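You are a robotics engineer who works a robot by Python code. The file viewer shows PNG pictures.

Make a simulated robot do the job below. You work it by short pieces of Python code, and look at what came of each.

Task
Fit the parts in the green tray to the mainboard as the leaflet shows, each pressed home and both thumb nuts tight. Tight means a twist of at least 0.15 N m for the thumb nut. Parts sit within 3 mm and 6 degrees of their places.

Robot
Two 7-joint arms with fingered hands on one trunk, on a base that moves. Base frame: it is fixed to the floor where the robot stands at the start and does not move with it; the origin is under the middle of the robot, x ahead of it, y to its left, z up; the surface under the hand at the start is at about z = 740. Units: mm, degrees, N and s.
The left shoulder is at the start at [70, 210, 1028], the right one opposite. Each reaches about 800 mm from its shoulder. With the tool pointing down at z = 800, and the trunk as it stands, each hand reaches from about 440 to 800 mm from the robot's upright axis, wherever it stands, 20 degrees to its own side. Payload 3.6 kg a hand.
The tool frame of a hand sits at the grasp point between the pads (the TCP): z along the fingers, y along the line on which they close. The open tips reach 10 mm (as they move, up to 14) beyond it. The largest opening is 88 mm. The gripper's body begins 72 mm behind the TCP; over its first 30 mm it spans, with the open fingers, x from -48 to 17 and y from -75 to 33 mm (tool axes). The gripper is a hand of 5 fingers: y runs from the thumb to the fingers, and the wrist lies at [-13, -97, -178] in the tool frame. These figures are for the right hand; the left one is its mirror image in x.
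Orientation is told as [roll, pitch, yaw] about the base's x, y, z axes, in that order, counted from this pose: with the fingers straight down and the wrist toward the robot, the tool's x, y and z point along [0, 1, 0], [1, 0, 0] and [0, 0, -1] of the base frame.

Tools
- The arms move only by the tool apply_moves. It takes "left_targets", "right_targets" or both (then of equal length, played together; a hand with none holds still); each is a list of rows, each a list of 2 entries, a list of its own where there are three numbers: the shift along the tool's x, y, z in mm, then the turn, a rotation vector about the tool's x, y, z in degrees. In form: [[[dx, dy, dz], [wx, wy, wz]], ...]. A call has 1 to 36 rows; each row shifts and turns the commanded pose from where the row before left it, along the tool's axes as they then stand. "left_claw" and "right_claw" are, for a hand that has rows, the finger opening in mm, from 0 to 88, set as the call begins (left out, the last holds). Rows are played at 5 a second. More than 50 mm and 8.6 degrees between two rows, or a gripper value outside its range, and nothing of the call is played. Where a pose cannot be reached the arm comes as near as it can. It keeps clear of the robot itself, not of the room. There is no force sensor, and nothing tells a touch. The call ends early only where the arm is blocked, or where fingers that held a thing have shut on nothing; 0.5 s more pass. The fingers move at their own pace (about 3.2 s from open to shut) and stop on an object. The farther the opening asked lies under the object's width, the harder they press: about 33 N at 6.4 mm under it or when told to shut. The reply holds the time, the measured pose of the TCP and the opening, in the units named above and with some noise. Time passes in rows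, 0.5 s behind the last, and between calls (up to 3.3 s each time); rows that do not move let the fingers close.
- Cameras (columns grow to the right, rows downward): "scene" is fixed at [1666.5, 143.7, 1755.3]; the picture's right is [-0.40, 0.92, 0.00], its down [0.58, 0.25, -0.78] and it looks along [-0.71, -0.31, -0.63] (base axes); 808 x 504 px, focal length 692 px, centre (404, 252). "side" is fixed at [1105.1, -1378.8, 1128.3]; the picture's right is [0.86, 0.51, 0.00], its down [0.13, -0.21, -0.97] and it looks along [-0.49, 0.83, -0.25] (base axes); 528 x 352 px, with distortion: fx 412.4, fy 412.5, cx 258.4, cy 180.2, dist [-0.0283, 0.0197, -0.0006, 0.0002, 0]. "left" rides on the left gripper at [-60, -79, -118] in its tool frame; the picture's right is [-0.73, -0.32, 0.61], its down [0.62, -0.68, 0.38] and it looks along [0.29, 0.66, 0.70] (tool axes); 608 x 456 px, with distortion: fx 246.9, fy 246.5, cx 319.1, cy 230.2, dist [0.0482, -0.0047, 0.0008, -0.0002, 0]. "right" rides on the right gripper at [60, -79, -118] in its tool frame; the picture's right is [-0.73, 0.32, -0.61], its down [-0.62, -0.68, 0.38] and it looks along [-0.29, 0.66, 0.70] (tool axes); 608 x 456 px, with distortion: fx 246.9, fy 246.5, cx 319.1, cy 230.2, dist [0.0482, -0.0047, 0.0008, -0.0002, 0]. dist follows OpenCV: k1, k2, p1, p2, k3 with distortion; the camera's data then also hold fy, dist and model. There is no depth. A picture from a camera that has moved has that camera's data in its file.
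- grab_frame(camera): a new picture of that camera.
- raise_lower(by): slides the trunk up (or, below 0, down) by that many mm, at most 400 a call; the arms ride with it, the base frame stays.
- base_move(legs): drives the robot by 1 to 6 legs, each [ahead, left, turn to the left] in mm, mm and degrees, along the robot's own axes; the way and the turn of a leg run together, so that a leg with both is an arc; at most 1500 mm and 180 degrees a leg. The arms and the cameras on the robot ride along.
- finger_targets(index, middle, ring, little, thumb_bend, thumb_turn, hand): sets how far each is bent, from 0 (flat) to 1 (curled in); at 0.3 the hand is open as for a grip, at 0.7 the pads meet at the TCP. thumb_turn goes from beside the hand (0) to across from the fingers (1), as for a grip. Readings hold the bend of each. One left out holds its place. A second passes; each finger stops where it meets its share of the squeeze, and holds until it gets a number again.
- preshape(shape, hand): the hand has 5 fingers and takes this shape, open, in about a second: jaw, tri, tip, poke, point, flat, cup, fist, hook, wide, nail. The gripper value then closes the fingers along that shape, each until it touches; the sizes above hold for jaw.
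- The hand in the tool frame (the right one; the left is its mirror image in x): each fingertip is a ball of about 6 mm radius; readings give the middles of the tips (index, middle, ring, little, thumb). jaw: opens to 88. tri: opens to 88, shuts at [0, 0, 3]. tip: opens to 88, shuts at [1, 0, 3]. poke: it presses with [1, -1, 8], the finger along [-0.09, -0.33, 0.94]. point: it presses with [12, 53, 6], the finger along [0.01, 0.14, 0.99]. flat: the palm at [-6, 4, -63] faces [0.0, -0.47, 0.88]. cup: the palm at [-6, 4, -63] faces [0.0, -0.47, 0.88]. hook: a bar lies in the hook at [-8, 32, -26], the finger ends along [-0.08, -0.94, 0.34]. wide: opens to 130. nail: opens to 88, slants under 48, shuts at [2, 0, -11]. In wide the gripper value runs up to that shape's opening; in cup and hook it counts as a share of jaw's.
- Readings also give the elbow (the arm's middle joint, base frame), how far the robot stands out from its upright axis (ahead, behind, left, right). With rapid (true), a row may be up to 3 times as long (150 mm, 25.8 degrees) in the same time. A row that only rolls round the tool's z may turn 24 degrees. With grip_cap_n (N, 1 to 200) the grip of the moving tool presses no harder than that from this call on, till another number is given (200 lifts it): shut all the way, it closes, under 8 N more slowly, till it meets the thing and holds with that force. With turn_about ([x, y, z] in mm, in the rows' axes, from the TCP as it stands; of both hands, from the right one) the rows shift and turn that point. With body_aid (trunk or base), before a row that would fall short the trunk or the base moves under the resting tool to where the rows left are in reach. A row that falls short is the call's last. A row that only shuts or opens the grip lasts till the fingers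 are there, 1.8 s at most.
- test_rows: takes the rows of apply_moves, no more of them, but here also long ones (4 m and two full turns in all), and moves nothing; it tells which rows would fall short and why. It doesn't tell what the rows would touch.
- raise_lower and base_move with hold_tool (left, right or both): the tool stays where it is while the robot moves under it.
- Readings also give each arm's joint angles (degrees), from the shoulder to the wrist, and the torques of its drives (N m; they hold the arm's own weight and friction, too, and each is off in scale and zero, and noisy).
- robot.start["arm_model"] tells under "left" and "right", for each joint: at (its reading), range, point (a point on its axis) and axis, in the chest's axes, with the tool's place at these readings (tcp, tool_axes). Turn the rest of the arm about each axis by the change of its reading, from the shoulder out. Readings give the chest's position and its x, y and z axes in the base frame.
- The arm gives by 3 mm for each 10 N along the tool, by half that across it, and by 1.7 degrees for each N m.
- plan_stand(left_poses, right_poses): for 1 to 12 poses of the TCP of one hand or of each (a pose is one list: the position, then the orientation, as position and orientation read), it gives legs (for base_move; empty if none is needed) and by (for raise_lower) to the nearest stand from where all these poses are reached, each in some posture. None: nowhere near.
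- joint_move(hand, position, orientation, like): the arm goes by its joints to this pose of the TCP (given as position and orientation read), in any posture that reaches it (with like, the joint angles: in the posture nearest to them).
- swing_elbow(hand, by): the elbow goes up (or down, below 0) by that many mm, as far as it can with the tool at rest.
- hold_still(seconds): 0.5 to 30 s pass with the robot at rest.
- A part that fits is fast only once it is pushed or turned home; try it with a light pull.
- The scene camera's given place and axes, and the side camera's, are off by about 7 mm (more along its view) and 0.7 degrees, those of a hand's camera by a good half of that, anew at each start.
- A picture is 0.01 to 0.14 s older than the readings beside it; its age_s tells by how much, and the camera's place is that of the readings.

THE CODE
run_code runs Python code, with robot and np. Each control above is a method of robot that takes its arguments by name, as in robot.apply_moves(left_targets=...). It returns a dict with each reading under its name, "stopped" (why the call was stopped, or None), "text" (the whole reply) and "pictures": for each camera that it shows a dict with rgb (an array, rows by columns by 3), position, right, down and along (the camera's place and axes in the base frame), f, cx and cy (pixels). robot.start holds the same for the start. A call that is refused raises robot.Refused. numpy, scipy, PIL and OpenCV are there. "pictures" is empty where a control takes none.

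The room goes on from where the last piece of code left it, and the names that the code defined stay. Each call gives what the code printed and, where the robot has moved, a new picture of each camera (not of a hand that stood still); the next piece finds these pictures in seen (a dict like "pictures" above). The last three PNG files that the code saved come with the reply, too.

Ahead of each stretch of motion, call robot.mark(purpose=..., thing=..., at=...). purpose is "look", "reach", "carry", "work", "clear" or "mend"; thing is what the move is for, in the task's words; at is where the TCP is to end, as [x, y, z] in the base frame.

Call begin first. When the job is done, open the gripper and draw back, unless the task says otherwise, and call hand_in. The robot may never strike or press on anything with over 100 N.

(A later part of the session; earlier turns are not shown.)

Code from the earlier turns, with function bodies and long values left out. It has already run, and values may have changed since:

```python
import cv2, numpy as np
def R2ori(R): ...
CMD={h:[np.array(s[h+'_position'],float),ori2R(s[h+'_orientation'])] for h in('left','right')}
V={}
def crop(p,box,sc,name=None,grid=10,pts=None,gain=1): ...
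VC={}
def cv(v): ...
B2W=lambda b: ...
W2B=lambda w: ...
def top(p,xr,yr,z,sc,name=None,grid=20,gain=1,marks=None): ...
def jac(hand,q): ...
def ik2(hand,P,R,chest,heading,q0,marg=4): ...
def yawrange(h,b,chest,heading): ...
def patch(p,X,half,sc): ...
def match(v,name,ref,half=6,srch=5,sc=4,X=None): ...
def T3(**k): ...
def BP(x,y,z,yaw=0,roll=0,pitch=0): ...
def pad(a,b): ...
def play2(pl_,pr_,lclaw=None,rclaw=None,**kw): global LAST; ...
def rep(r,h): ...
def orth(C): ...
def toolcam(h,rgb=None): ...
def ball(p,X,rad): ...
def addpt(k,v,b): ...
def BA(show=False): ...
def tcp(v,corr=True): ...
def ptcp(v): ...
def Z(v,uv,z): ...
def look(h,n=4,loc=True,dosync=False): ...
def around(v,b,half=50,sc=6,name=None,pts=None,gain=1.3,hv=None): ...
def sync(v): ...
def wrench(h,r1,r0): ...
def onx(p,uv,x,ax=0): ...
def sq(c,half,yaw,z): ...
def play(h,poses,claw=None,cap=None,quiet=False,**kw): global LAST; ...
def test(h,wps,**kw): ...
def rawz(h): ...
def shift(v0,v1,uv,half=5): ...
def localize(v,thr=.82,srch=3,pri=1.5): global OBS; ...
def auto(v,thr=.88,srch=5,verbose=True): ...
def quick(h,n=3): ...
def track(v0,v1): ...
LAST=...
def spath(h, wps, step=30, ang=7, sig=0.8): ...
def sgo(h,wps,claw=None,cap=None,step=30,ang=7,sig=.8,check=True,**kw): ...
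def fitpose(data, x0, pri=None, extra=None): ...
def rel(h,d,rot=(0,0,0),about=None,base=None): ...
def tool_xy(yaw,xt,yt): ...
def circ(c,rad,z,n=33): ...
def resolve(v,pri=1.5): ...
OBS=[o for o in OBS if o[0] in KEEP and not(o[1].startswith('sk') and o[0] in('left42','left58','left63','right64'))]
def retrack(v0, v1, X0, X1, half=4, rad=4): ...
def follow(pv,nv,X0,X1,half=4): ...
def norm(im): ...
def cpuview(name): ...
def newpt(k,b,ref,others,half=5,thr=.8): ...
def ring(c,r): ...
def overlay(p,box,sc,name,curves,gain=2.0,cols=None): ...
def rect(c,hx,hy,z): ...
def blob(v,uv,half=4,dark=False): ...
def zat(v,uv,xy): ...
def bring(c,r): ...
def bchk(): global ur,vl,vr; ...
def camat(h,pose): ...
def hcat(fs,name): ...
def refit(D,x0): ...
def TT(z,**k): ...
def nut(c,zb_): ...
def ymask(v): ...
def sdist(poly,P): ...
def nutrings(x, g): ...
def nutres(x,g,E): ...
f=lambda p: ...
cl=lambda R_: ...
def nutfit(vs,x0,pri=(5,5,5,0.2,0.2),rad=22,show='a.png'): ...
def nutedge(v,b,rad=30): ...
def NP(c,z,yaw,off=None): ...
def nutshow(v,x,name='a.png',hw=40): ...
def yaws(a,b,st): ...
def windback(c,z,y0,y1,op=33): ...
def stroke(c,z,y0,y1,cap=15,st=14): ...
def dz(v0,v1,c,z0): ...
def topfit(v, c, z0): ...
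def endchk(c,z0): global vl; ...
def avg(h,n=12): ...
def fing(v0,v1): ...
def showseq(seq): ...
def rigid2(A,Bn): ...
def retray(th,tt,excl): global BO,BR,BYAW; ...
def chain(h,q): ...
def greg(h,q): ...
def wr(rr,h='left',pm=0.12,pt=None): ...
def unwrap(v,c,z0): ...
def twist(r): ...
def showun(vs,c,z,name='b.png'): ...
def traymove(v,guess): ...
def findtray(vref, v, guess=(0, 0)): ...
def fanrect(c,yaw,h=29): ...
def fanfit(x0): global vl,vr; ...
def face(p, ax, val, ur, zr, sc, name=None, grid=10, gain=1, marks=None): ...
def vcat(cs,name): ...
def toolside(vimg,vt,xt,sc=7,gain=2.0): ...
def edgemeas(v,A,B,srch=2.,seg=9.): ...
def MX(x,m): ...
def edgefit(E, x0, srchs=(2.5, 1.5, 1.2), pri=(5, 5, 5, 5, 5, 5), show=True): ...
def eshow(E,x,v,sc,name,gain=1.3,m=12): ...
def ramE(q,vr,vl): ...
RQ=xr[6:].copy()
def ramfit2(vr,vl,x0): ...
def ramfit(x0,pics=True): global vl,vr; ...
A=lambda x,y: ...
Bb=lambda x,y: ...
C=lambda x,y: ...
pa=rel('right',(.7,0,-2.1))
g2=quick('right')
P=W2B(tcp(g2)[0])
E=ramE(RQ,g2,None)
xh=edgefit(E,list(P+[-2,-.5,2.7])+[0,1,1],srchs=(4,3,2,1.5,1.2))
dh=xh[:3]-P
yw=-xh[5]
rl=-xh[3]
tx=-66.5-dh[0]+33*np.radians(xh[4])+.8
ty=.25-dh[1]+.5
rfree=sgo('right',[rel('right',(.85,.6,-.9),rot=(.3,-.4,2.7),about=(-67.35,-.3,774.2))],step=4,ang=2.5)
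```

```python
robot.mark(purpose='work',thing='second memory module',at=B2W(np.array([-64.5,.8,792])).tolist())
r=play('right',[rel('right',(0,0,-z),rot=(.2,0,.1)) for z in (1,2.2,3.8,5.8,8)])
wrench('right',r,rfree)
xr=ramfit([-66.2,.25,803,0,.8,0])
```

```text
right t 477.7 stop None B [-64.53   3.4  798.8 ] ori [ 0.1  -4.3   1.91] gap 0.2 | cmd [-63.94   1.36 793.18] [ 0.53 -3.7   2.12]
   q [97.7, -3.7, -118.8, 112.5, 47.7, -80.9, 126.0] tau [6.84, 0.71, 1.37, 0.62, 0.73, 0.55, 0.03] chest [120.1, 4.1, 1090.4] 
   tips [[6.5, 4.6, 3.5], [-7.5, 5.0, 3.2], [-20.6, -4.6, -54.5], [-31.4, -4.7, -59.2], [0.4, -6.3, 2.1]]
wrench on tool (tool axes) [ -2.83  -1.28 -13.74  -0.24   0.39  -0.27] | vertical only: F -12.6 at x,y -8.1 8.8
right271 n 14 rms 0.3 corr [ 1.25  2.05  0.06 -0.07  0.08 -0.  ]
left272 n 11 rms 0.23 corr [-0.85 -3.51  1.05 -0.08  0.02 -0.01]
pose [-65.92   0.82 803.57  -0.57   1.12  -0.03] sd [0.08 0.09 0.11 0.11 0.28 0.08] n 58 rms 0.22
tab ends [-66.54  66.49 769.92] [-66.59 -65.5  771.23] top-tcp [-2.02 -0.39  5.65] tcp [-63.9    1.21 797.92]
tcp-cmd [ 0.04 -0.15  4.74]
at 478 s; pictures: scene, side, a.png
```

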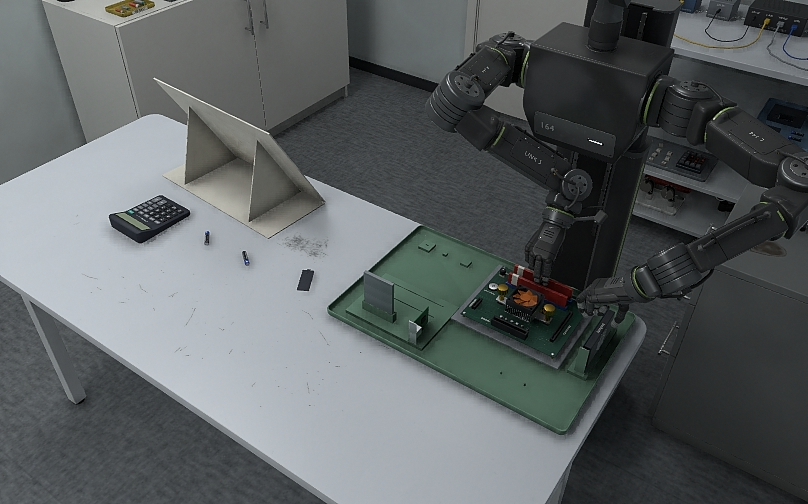

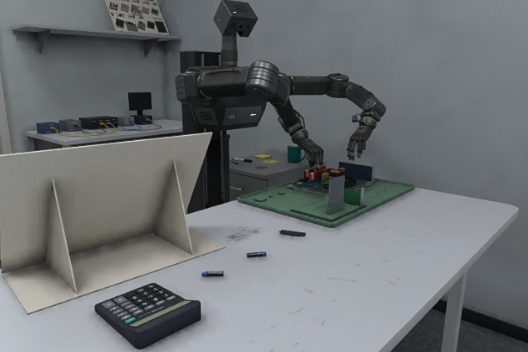

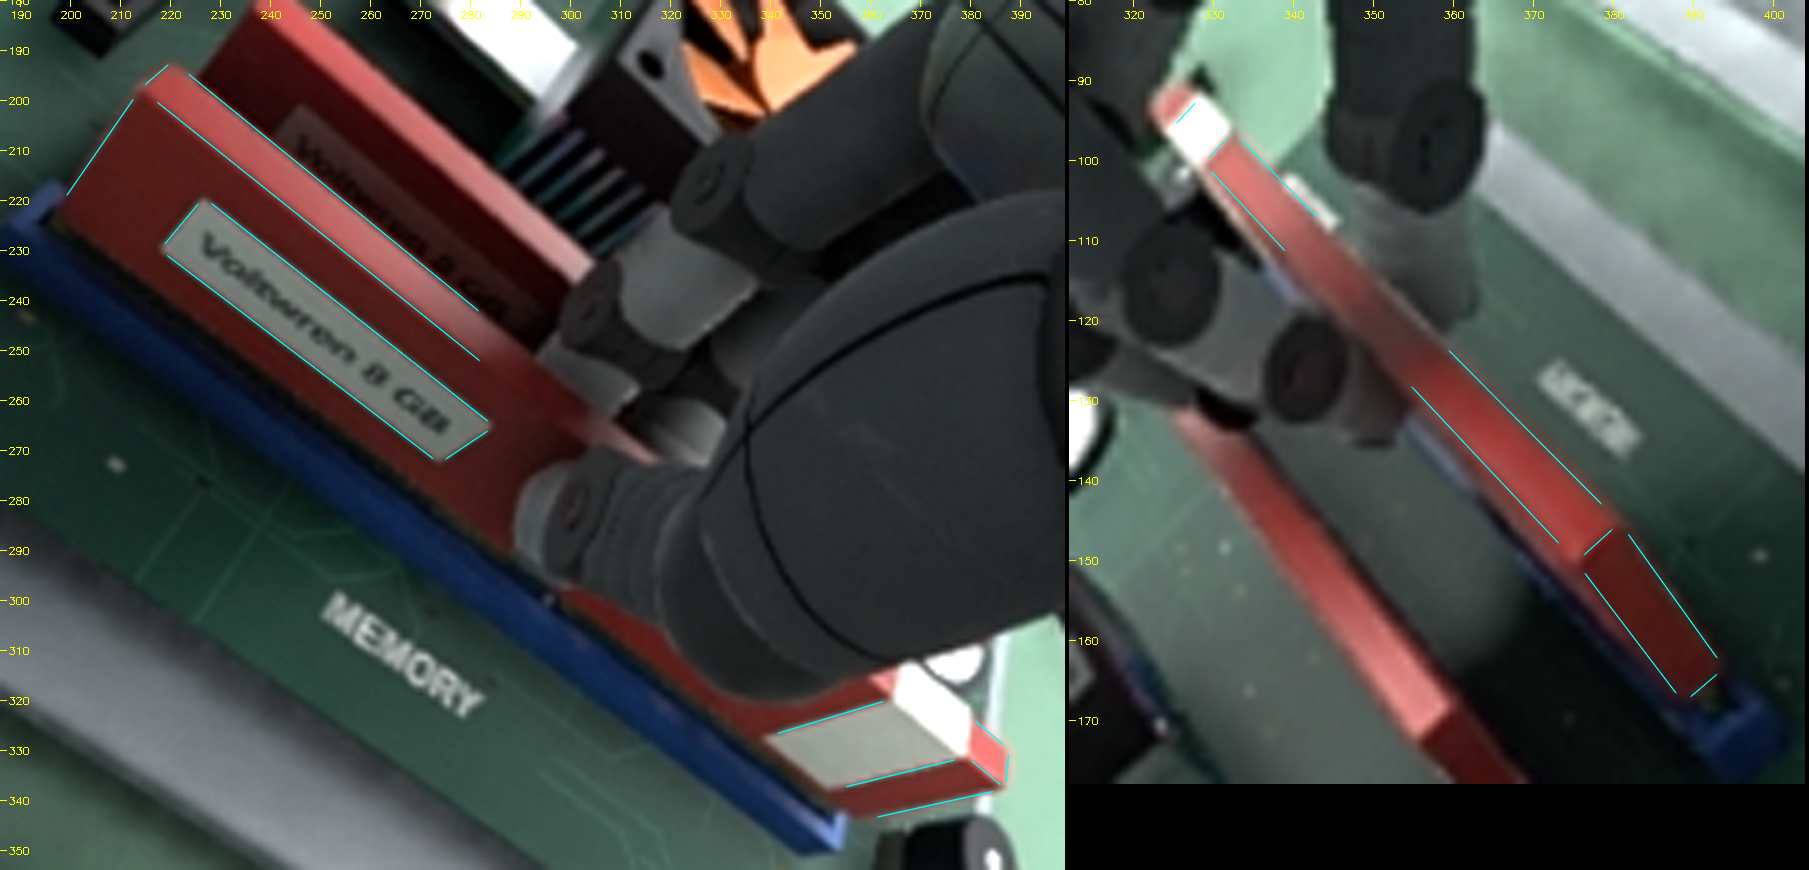

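```python
r=play('right',[rel('right',(-.2*z/19,-.3*z/19,-z),rot=(.9*z/19,0,0)) for z in (2,4.5,7,9.5,12,14.5,17,19)],cap=28)
wrench('right',r,rfree)
xr=ramfit([-66.5,.25,798.6,0,0,0])
```

```text
right t 479.6 stop None B [-64.96   3.   791.  ] ori [ 1.3  -5.1   1.91] gap 0.8 | cmd [-64.14   1.06 774.18] [ 1.44 -3.74  2.06]
   q [94.4, -2.6, -118.5, 112.0, 44.0, -81.9, 125.7] tau [-3.03, -1.31, -5.96, 1.82, 3.58, 2.58, -0.1] chest [117.7, 4.9, 1089.0] 
   tips [[9.1, 4.9, 2.6], [-6.8, 4.1, 3.0], [-20.6, -4.6, -54.5], [-31.4, -4.7, -59.2], [-0.4, -6.7, 1.4]]
wrench on tool (tool axes) [ -6.11   2.45 -42.34  -0.34   0.72  -0.55] | vertical only: F -39.6 at x,y -7.8 26.2
right273 n 14 rms 0.26 corr [ 0.6   2.29  0.96 -0.    0.05  0.08]
left274 n 12 rms 0.3 corr [-0.49 -1.71  0.62  0.03 -0.02 -0.01]
pose [-67.1    0.59 798.19  -0.08  -1.1   -0.03] sd [0.08 0.09 0.1  0.11 0.27 0.08] n 59 rms 0.23
tab ends [-66.43  66.54 765.1 ] [-66.5  -65.46 765.29] top-tcp [-2.6  -0.55  7.95] tcp [-64.51   1.14 790.24]
tcp-cmd [-0.36  0.07 16.06]
at 480 s; pictures: scene, right, side, a.png
```

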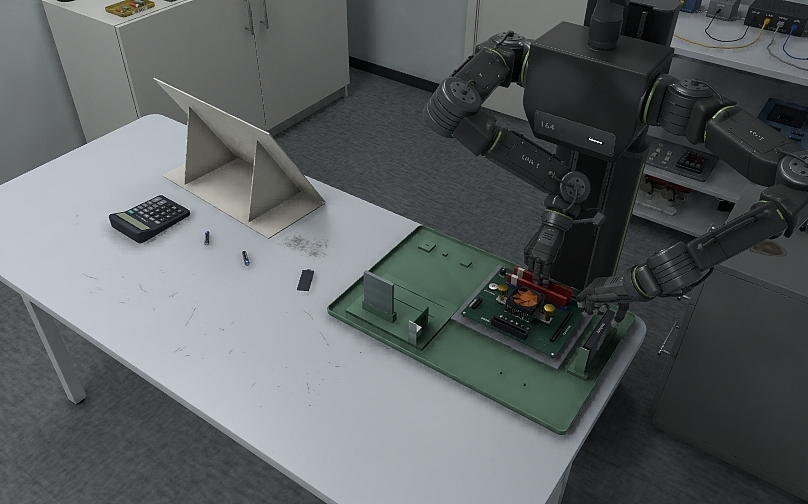

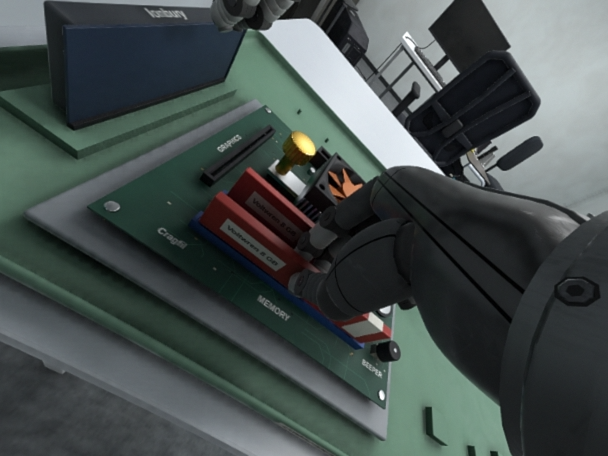

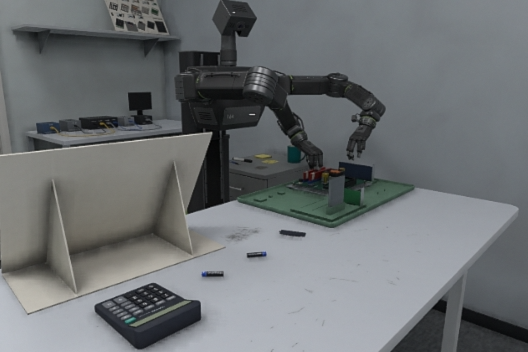

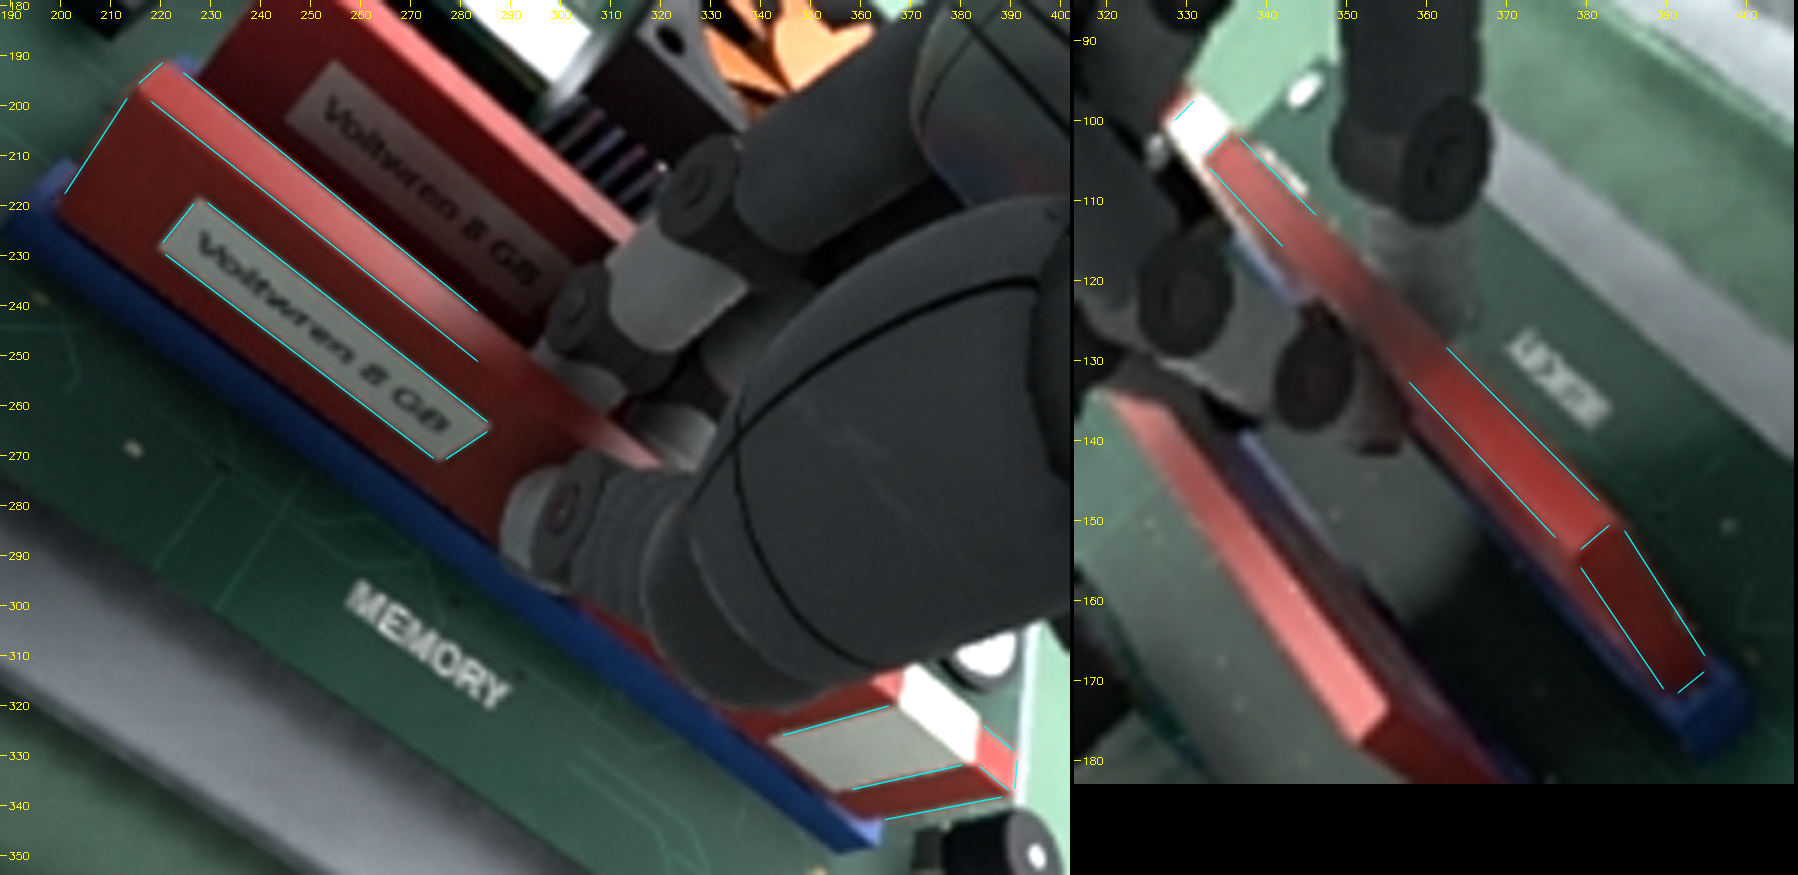

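```python
r=play('right',[rel('right',(0,0,3)),rel('right',(0,0,8),rot=(-.3,0,0)),rel('right',(0,.1,14),rot=(-.6,0,0)),rel('right',(0,.2,18),rot=(-.9,0,0)),rel('right',(0,.2,20.6),rot=(-.9,0,0))])
wrench('right',r,rfree)
xr=ramfit(xr,pics=False)
vs=['left144','left147','left181','left184','right214','right210']
for v in vs: print(v,W2B(cv(v)['position']).round(0),len([o for o in OBS if o[0]==v]))
cs=[top(v,(55,100),(-50,50),779,9,gain=2.0,grid=10) for v in vs]
vcat([np.hstack(cs[i:i+2]) for i in (0,2,4)],'a.png')
```

```text
right t 481.0 stop None B [-64.94   2.91 792.9 ] ori [ 0.5  -3.8   2.01] gap 0.0 | cmd [-64.14   1.26 794.78] [ 0.53 -3.7   2.12]
   q [96.9, -3.2, -118.8, 112.9, 46.8, -81.0, 126.2] tau [12.61, -0.01, 5.32, 1.58, -0.23, -0.24, 0.13] chest [123.5, 5.8, 1088.2] 
   tips [[9.1, 4.9, 2.6], [-6.8, 4.1, 3.0], [-20.6, -4.6, -54.5], [-31.4, -4.7, -59.2], [0.2, -9.2, 2.2]]
wrench on tool (tool axes) [ 0.39  2.21  3.83 -0.05  0.04 -0.12] | vertical only: F 3.6 at x,y -15.9 -126.4
right275 n 13 rms 0.17 corr [0.96 1.24 0.91 0.08 0.04 0.04]
left276 n 12 rms 0.32 corr [ 0.19 -2.07  0.67  0.11  0.01  0.06]
pose [-66.92   0.69 798.35  -0.17  -0.59  -0.08] sd [0.09 0.09 0.12 0.13 0.27 0.08] n 57 rms 0.24
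tab ends [-66.48  66.6  765.16] [-66.67 -65.4  765.54] top-tcp [-2.43 -0.09  5.63] tcp [-64.49   0.78 792.71]
tcp-cmd [-0.34 -0.48 -2.07]
left144 [ 72.  95. 901.] 4
left147 [ 62. -36. 927.] 11
left181 [ 73.  46. 901.] 3
left184 [  49. -146.  925.] 19
right214 [-63.  55. 933.] 13
right210 [-110. -250.  948.] 14
at 481 s; pictures: scene, side, a.png
```

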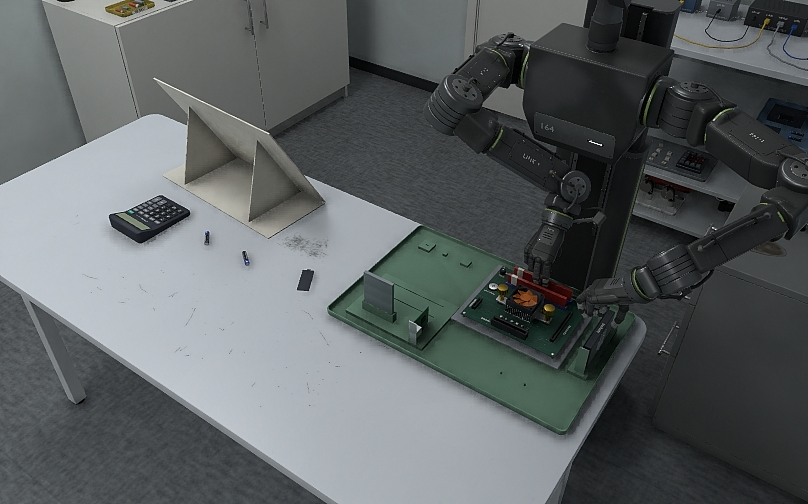

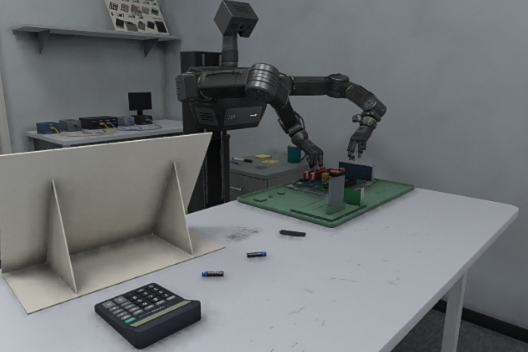

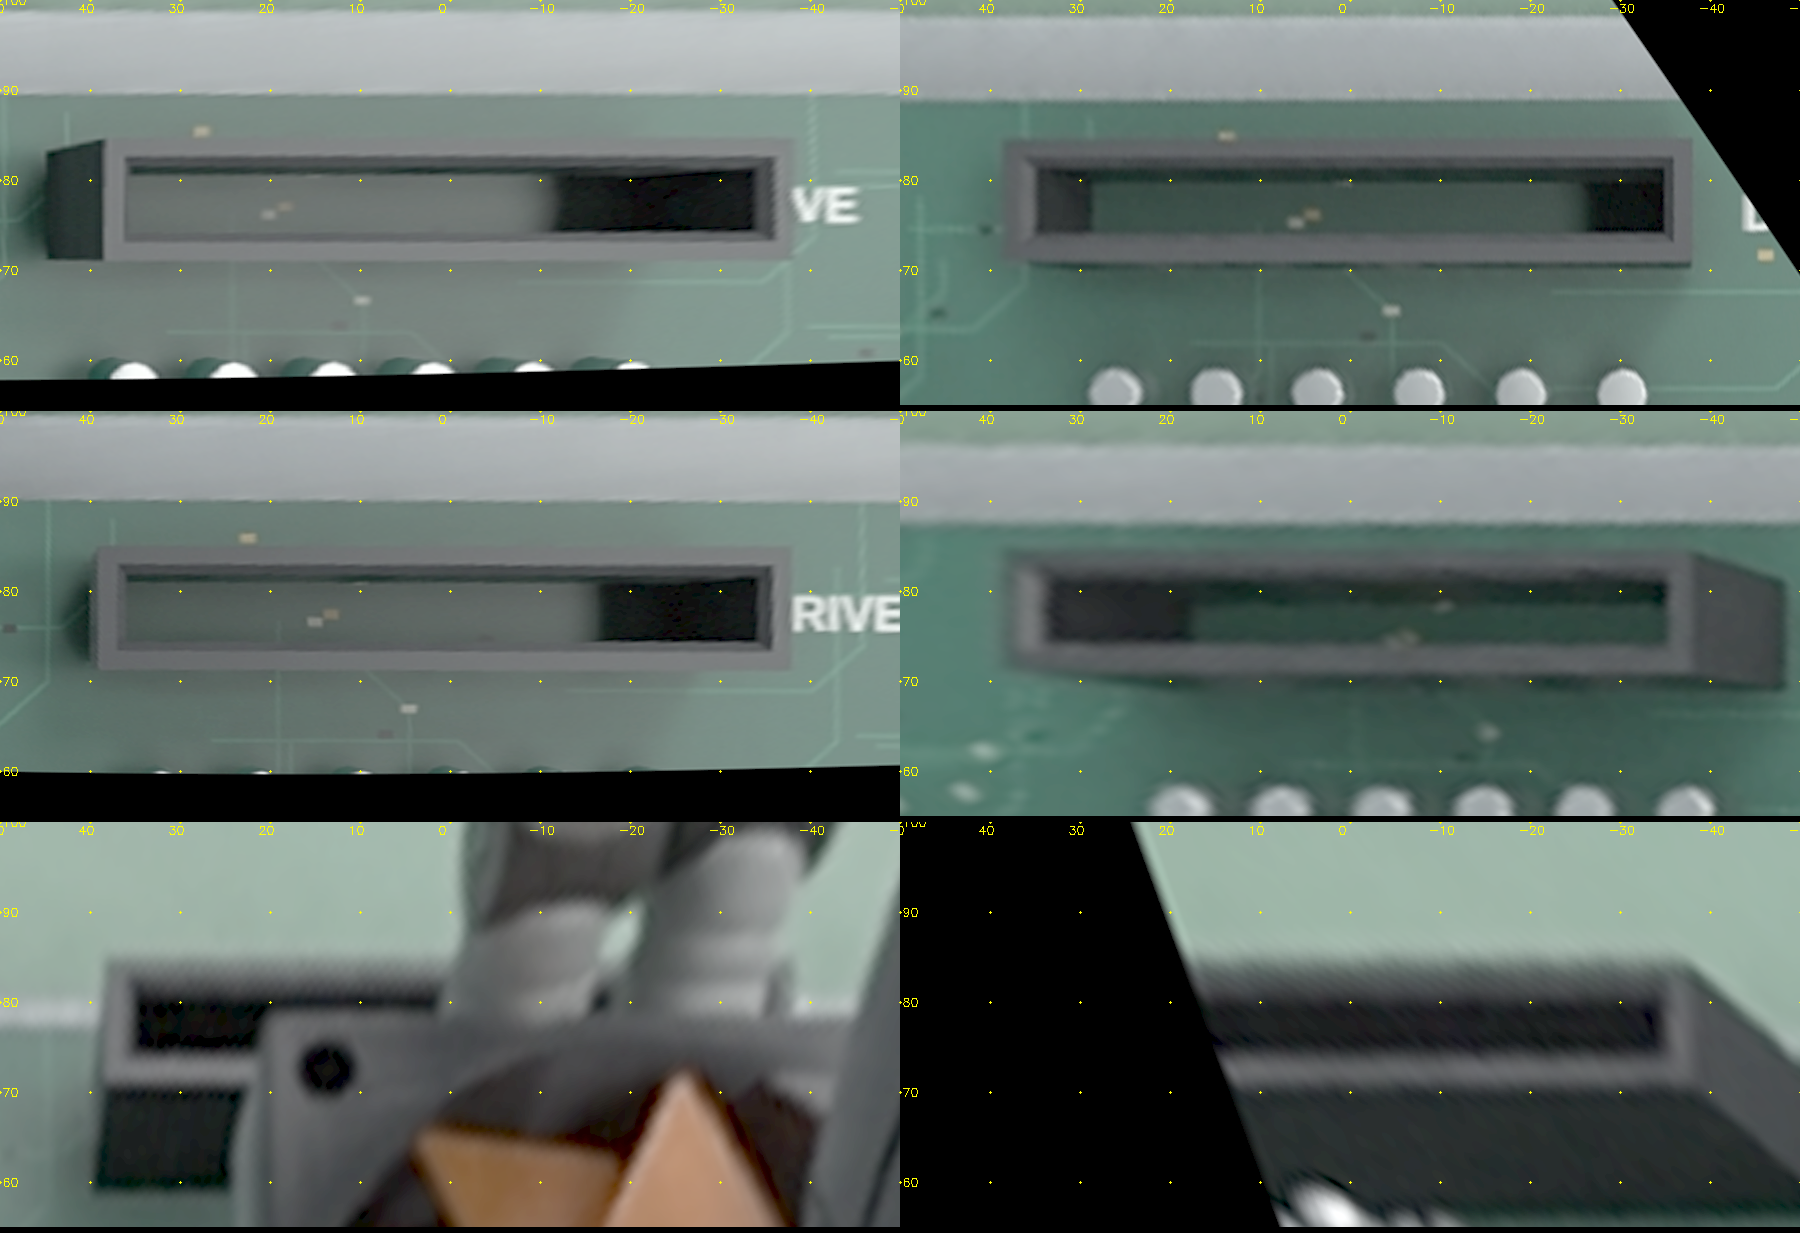

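```python
def drvE(q,spec):
    t,W,a,z0,z1=q
    D={'top':((-t,W-2,0),(-t,-W+2,0)),'topf':((t,W-2,0),(t,-W+2,0)),'L':((-t,W,-2),(-t,W,-74)),'Lf':((t,W,-2),(t,W,-70)),'R':((-t,-W,-2),(-t,-W,-72)),
       'lT':((-t,a-1,z0),(-t,-a+1,z0)),'lB':((-t,a-1,z1),(-t,-a+1,z1)),'lL':((-t,a,z0-1),(-t,a,z1+1)),'lR':((-t,-a,z0-1),(-t,-a,z1+1))}
    E=[]
    for v,ks in spec.items():
        for k in ks:
            k,t0,t1=(k,0,1) if isinstance(k,str) else k
            A,B=map(np.array,D[k]);E.append((v,A+t0*(B-A),A+t1*(B-A)))
    return E
spec={'right212':['top','topf','L','Lf','R','lT','lB','lL','lR'],'right211':['top','L','Lf','R','lT','lB','lL','lR'],'right228':[('top',0,.55),'L','Lf',('lT',0,.3),'lL'],'left209':['lT',('lL',0,.6),'lR',('lB',.5,1),'R',('Lf',0,.55)]}
xd=edgefit(lambda q:drvE(q,spec),[179.3,-247,852.3,0,0,0,3.5,35,28,-8.7,-71.5],srchs=(2,1.5,1.2,1.),pri=[5,5,5,.3,2,.5,.3,1,1,1,1])
eshow(drvE(xd[6:],spec),xd,'right212',7,'a.png');eshow(drvE(xd[6:],spec),xd,'right228',7,'b.png')
DQ=xd[6:].copy()
test('right',[rel('right',(0,0,30)),BP(181,-246.4,880,0),BP(181,-246.4,832,0),BP(181,-246.4,892,0),BP(79.5,0,892,0),BP(79.5,0,835,0)])
```

```text
pose [ 178.39 -246.33  852.02   -0.13   -0.49   -0.19    3.51   34.67   27.84   -8.11  -69.86] sd [0.28 0.2  0.09 0.11 0.25 0.3  0.08 0.16 0.14 0.11 0.21] n 164 rms 0.21
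  edges [(0, 7, -0.21), (1, 7, -0.01), (2, 9, -0.17), (3, 9, -0.17), (4, 8, -0.1), (5, 5, -0.25), (6, 4, -0.24), (7, 8, -0.13), (8, 7, -0.07), (9, 7, 0.48), (10, 9, 0.07), (11, 9, 0.08), (12, 8, 0.03), (13, 6, 0.39), (14, 5, 0.22), (15, 8, 0.06), (16, 7, 0.16), (17, 5, -0.17), (18, 8, 0.03), (19, 9, 0.03), (20, 2, -0.26), (21, 7, 0.12), (22, 1, -0.31), (23, 2, 0.03), (24, 0, 9.0), (25, 1, -0.42), (26, 4, -0.09), (27, 2, 0.1)]
22 every row is in reach
at 481 s; pictures: scene, side, a.png, b.png
```

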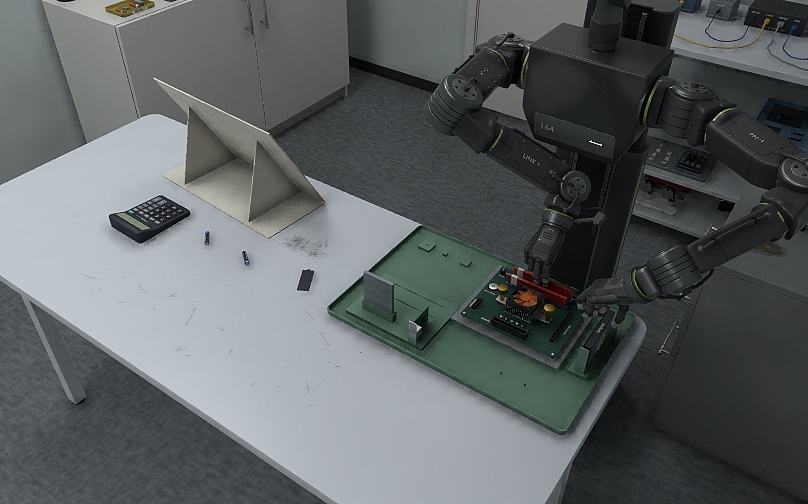

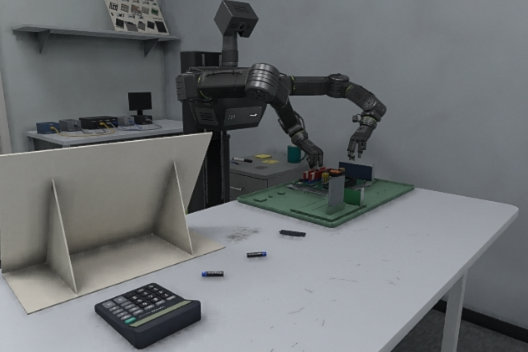

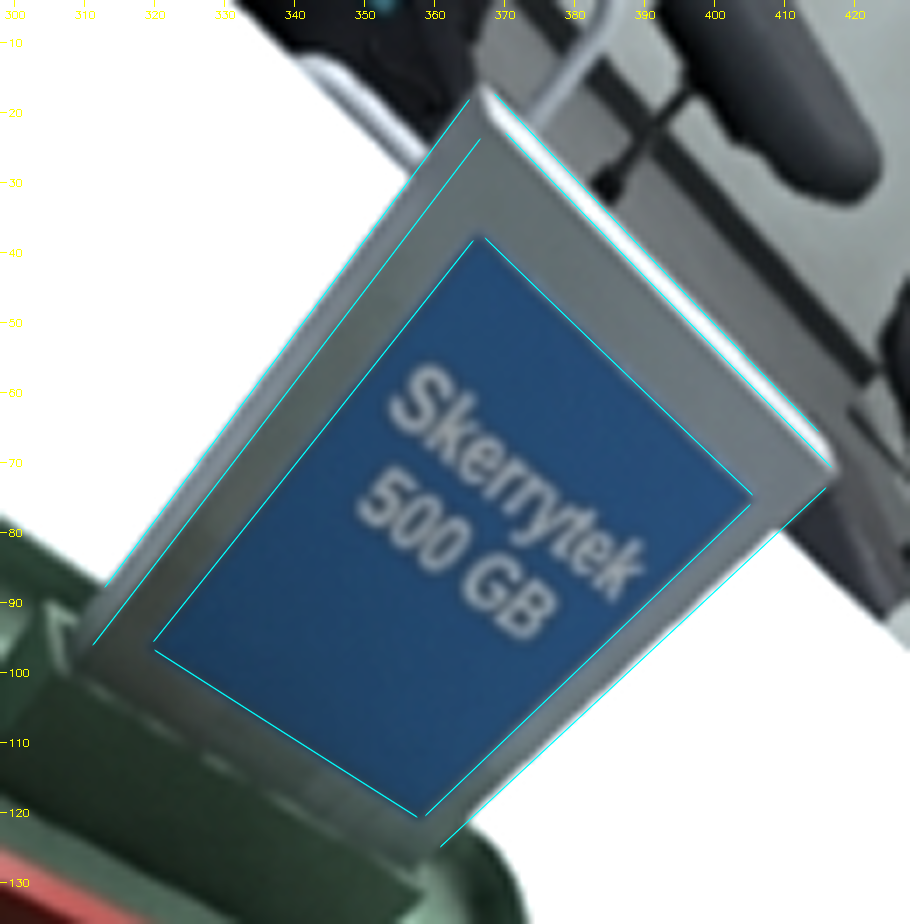

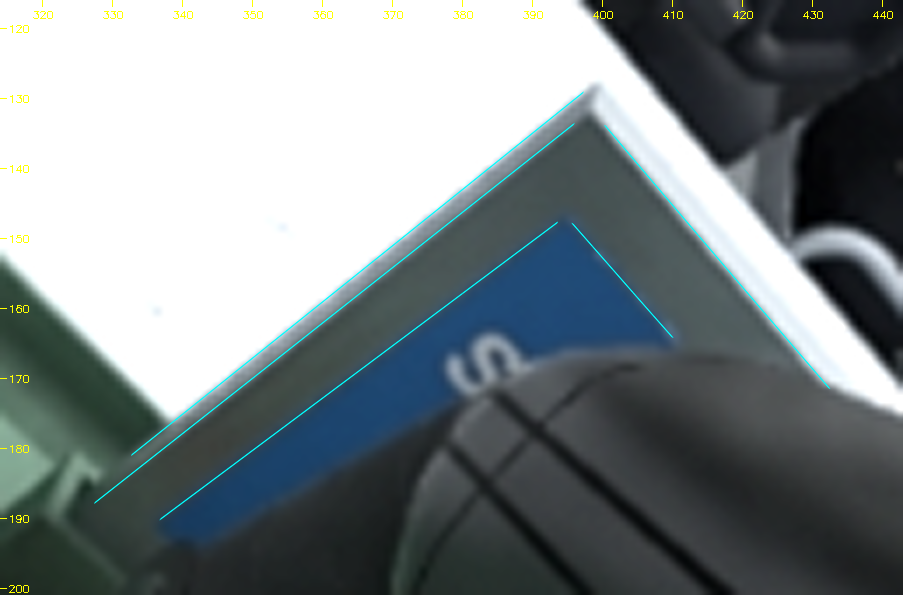

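```python
robot.mark(purpose='clear',thing='second memory module',at=B2W(np.array([-65,-5,822])).tolist())
play('right',[rel('right',(-.5,0,-1.5)),rel('right',(-1.2,0,-1.5)),rel('right',(-2,0,-1.2)),rel('right',(-2.2,0,3)),rel('right',(-2.2,0,11)),rel('right',(-2,-2,20)),rel('right',(1,-8,30))],claw=9.5,quiet=True)
robot.mark(purpose='reach',thing='drive',at=B2W(np.array([180,-246,832])).tolist())
sgo('right',[BP(-20,-70,850,1,0,-2),BP(179.4,-244.2,888,0),BP(179.4,-244.2,866,0)],claw=24,step=34,quiet=True)
g0=quick('right');localize(g0,srch=7,pri=3);ptcp(g0)
w=quick('left');localize(w,srch=7,pri=3)
around(w,(-54,10,785),65,7,'b.png',gain=1.4)
P=W2B(tcp(g0)[0]);E=drvE(DQ,{g0:[('top',0,.4),('topf',0,.4),'L','Lf',('lT',0,.35),'lL',('lB',0,.6)]})
x=edgefit(E,xd[:6]+([1,2.5,1.3,0,0,0] if not np.any(VC[g0]) else 0),srchs=(4,3,2,1.5,1.2),pri=(5,5,5,.3,1,.3));print('top-tcp',x[:3]-P)
eshow(E,x,g0,6,'a.png',m=50)
```

```text
right277 few points 0
right277 raw [ 179.36 -243.14  867.34] [ 0.2  -0.11 -0.1 ] minus cmd [-0.04  1.06  1.34]
right277 vis [ 179.36 -243.14  867.34] [ 0.2  -0.11 -0.1 ] minus cmd [-0.04  1.06  1.34]
left278 n 11 rms 0.32 corr [-0.1  -2.29 -0.1   0.1  -0.1   0.02]
left278 box (np.float64(286.0), np.float64(74.0)) scale 7
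pose [ 179.47 -243.65  853.92   -0.01    0.1    -0.09] sd [0.91 0.26 1.55 0.18 0.3  0.26] n 28 rms 0.11
  edges [(0, 4, 0.01), (1, 4, -0.1), (2, 4, 0.04), (3, 5, -0.11), (4, 3, 0.15), (5, 4, 0.1), (6, 4, -0.02)]
top-tcp [  0.11  -0.52 -13.42]
at 486 s; pictures: scene, right, side, b.png, a.png
```

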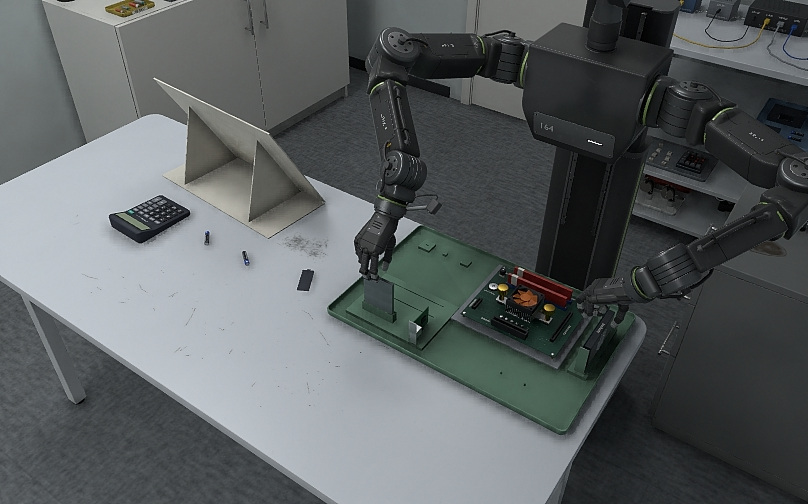

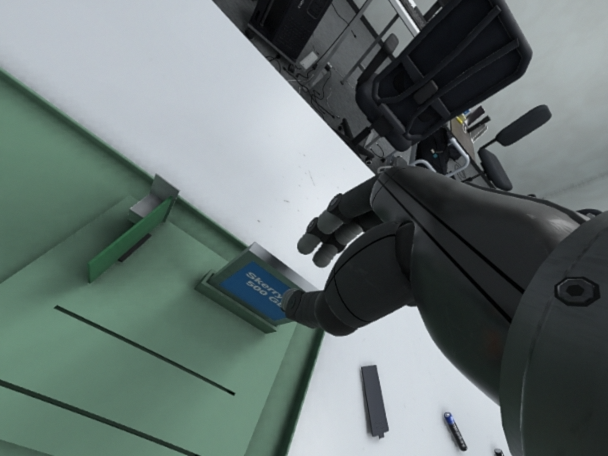

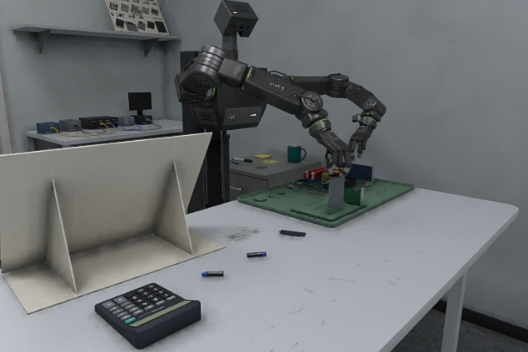

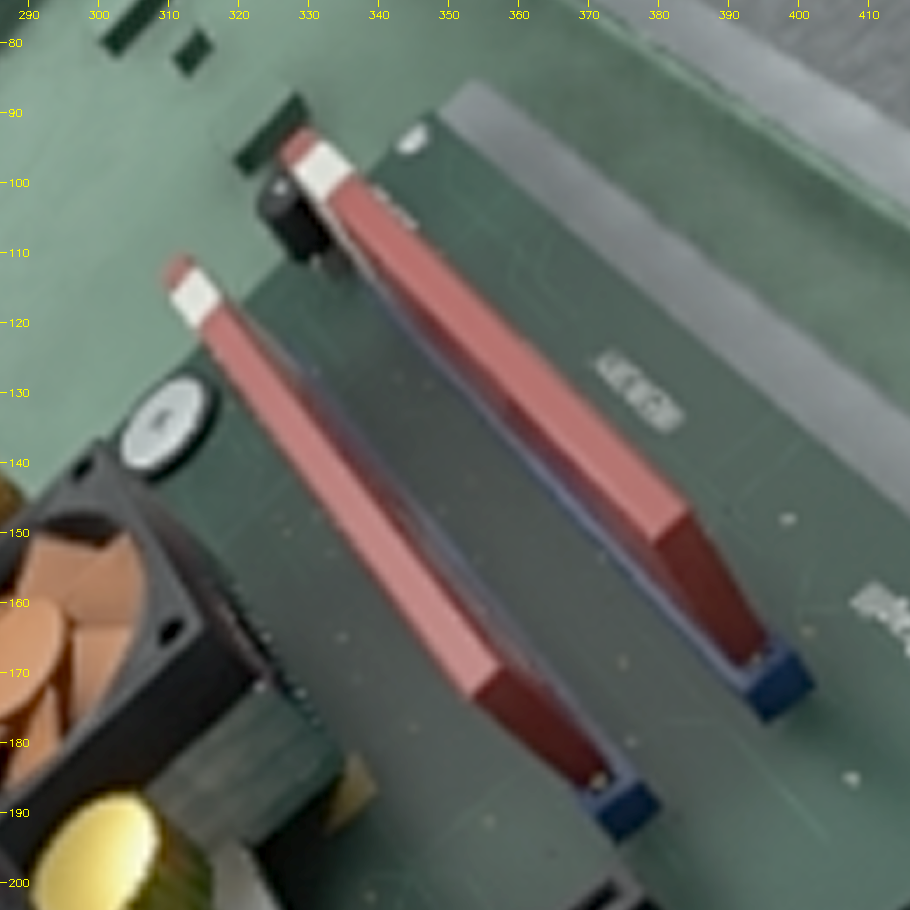

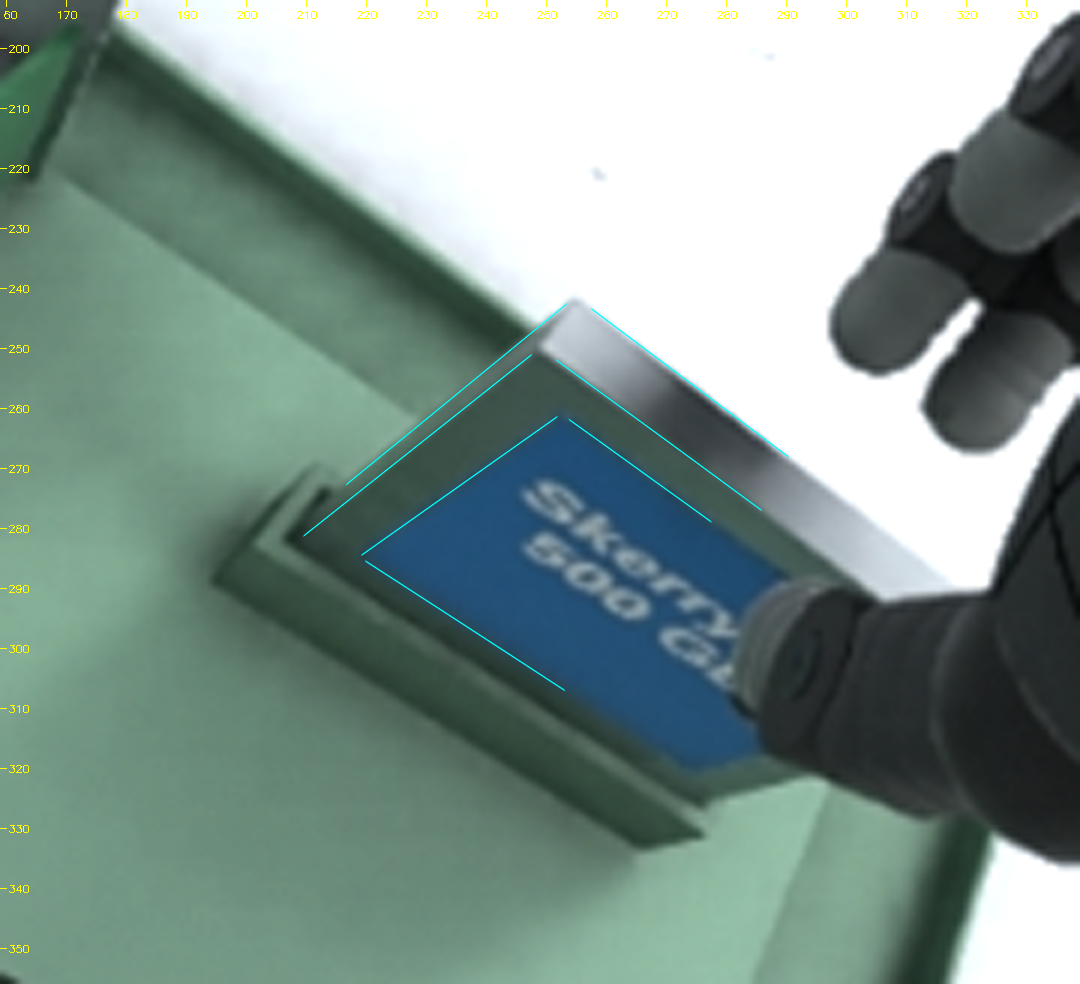

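```python
sgo('right',[rel('right',(1.0,0,-8)),rel('right',(1.0,0,-33))],step=14,quiet=True)
rg=play('right',[CMD['right']]*6,claw=0,cap=26)
robot.mark(purpose='carry',thing='drive',at=B2W(np.array([79.4,.8,845])).tolist())
r=sgo('right',[rel('right',(0,0,34))],step=10)
wrench('right',r,rg)
g2=quick('right');VC[g2]=np.zeros(6)
crop(V[g2],(200,190,380,350),6,'a.png',gain=1.4);
```

```text
right t 489.9 stop None B [ 180.14 -241.87  833.9 ] ori [ 0.1  -0.2  -0.09] gap 2.0 | cmd [ 180.4 -244.2  833. ] [ 0.  0. -0.]
   q [103.0, 28.5, -125.3, 82.5, 66.9, -42.9, 70.9] tau [15.14, -0.16, 5.04, -0.69, -0.04, 0.2, 0.1] chest [122.9, 4.1, 1088.4] 
   tips [[6.0, 5.3, 3.4], [-7.7, 5.3, 2.8], [-21.3, -6.1, -53.4], [-31.1, -5.6, -58.7], [-1.4, -8.4, 2.6]]
right t 491.4 stop None B [ 178.95 -242.53  868.  ] ori [ 0.2   0.   -0.39] gap 2.0 | cmd [ 180.4 -244.2  867. ] [0. 0. 0.]
   q [106.3, 29.9, -123.4, 84.1, 70.6, -45.9, 67.4] tau [15.77, -1.17, 5.38, -1.26, -0.13, 0.19, 0.04] chest [122.8, 4.2, 1088.4] 
   tips [[6.0, 5.3, 3.4], [-8.4, 4.1, 2.8], [-20.6, -5.0, -54.6], [-31.2, -4.3, -59.2], [-1.4, -8.4, 2.6]]
wrench on tool (tool axes) [-2.22 -4.62  0.32 -0.79  0.47 -0.13] | vertical only: F 1.5 at x,y -63.0 -45.1
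at 491 s; pictures: scene, right, side, a.png
```

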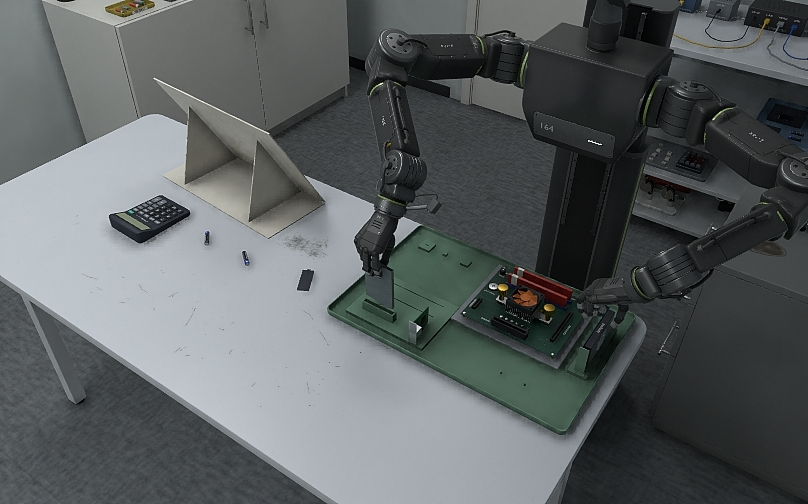

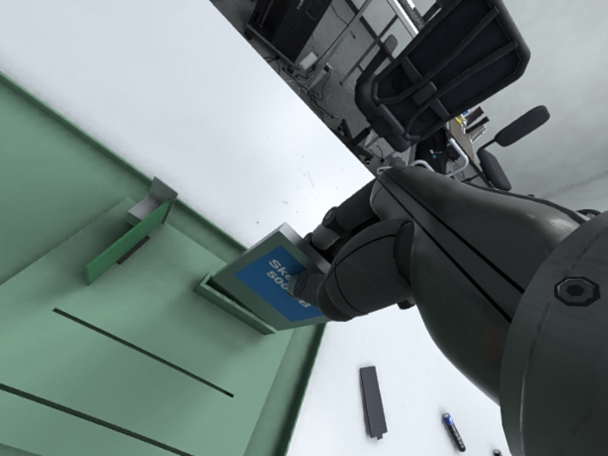

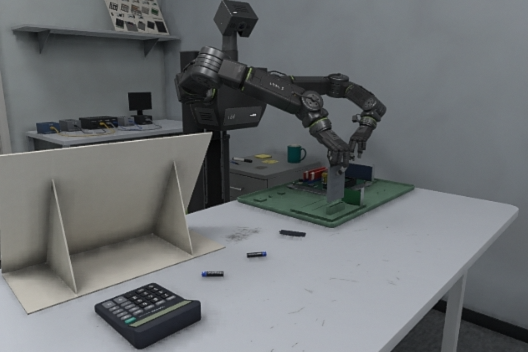

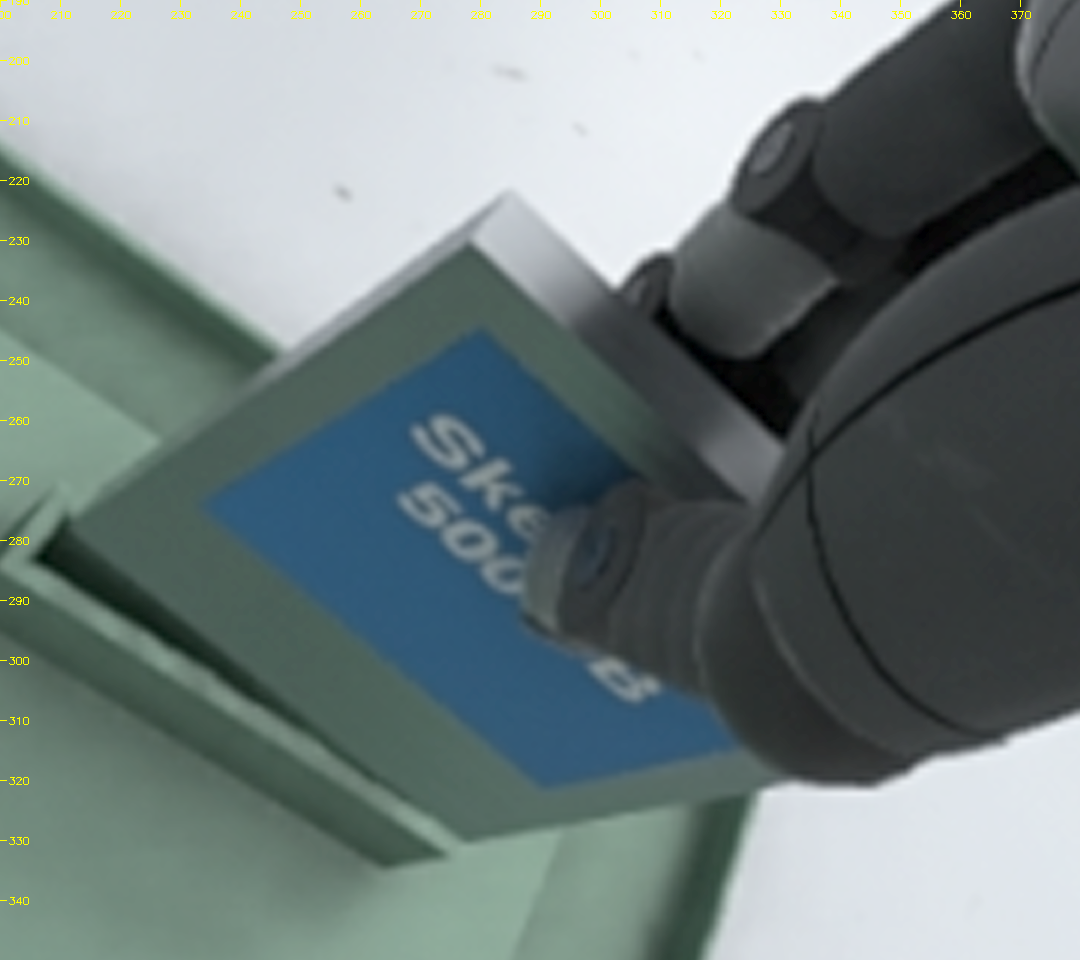

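```python
def drvE2(q,v,H=None,low=1.):
    t,W,a,z0,z1,H=q
    return [(v,(-t,W-2,0),(-t,6,0)),(v,(t,W-2,0),(t,10,0)),(v,(-t+1,W,0),(t-1,W,0)),(v,(-t,W,-2),(-t,W,-45)),(v,(t,W,-2),(t,W,-H*low+3)),(v,(-t,-W,-60),(-t,-W,-H*low+3)),
       (v,(-t,a-1,z0),(-t,8,z0)),(v,(-t,a-1,z1),(-t,-a+1,z1)),(v,(-t,a,z0-1),(-t,a,z1+1)),(v,(-t,-a,-45),(-t,-a,z1+1))]+([(v,(-t,W-2,-H),(-t,-W+2,-H))] if low==1 else [])
t,W,a_,z0,z1=DQ
P=W2B(tcp(g2)[0])
x=fitpose([(g2,m,np.array(u)) for m,u in [((-t,W,0),(278,230.7)),((t,W,0),(285,221)),((-t,W,-100),(211.5,277)),((-t,-W,-100),(277.5,330.3)),((-t,a_,z0),(280.3,244.3)),((-t,a_,z1),(233,274.5)),((-t,-a_,z1),(291,321.5))]],list(P+[-2,0,20])+[0,0,0])
xh=edgefit(lambda q:drvE2(q,g2),np.r_[x,DQ,100],pri=[5]*6+[.1,.15,.15,.15,.25,5]);print(xh[:3]-P,R2ori(tcp(g2)[1])-[0,0,BYAW],'bottom',W2B(MX(xh,(0,0,-xh[-1])))-P)
eshow(drvE2(xh[6:],g2),xh,g2,7,'a.png')
```

```text
pose [ 175.58 -245.14  889.9     1.32   -0.76   -5.14] sd [0.9  0.31 1.13 0.18 0.38 0.37] 
res [[0.1, -0.7], [0.1, 0.2], [-0.3, 0.3], [-0.1, -0.0], [-0.5, 0.4], [0.5, -1.0], [0.3, 0.0]]
pose [ 176.72 -245.46  888.8     1.44    0.19   -4.86    3.53   34.65   27.84   -8.03  -69.9    98.87] sd [0.55 0.26 0.74 0.12 0.24 0.2  0.07 0.12 0.11 0.14 0.25 0.61] n 46 rms 0.09
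  edges [(0, 5, -0.05), (1, 4, 0.0), (2, 0, 9.0), (3, 4, 0.05), (4, 7, -0.03), (5, 2, -0.02), (6, 3, 0.09), (7, 8, -0.01), (8, 5, -0.0), (9, 2, 0.01), (10, 6, -0.0)]
[-3.72 -2.08 19.66] [ 0.17 -0.09 -0.19] bottom [ -3.84   0.43 -79.18]
at 491 s; pictures: a.png
```

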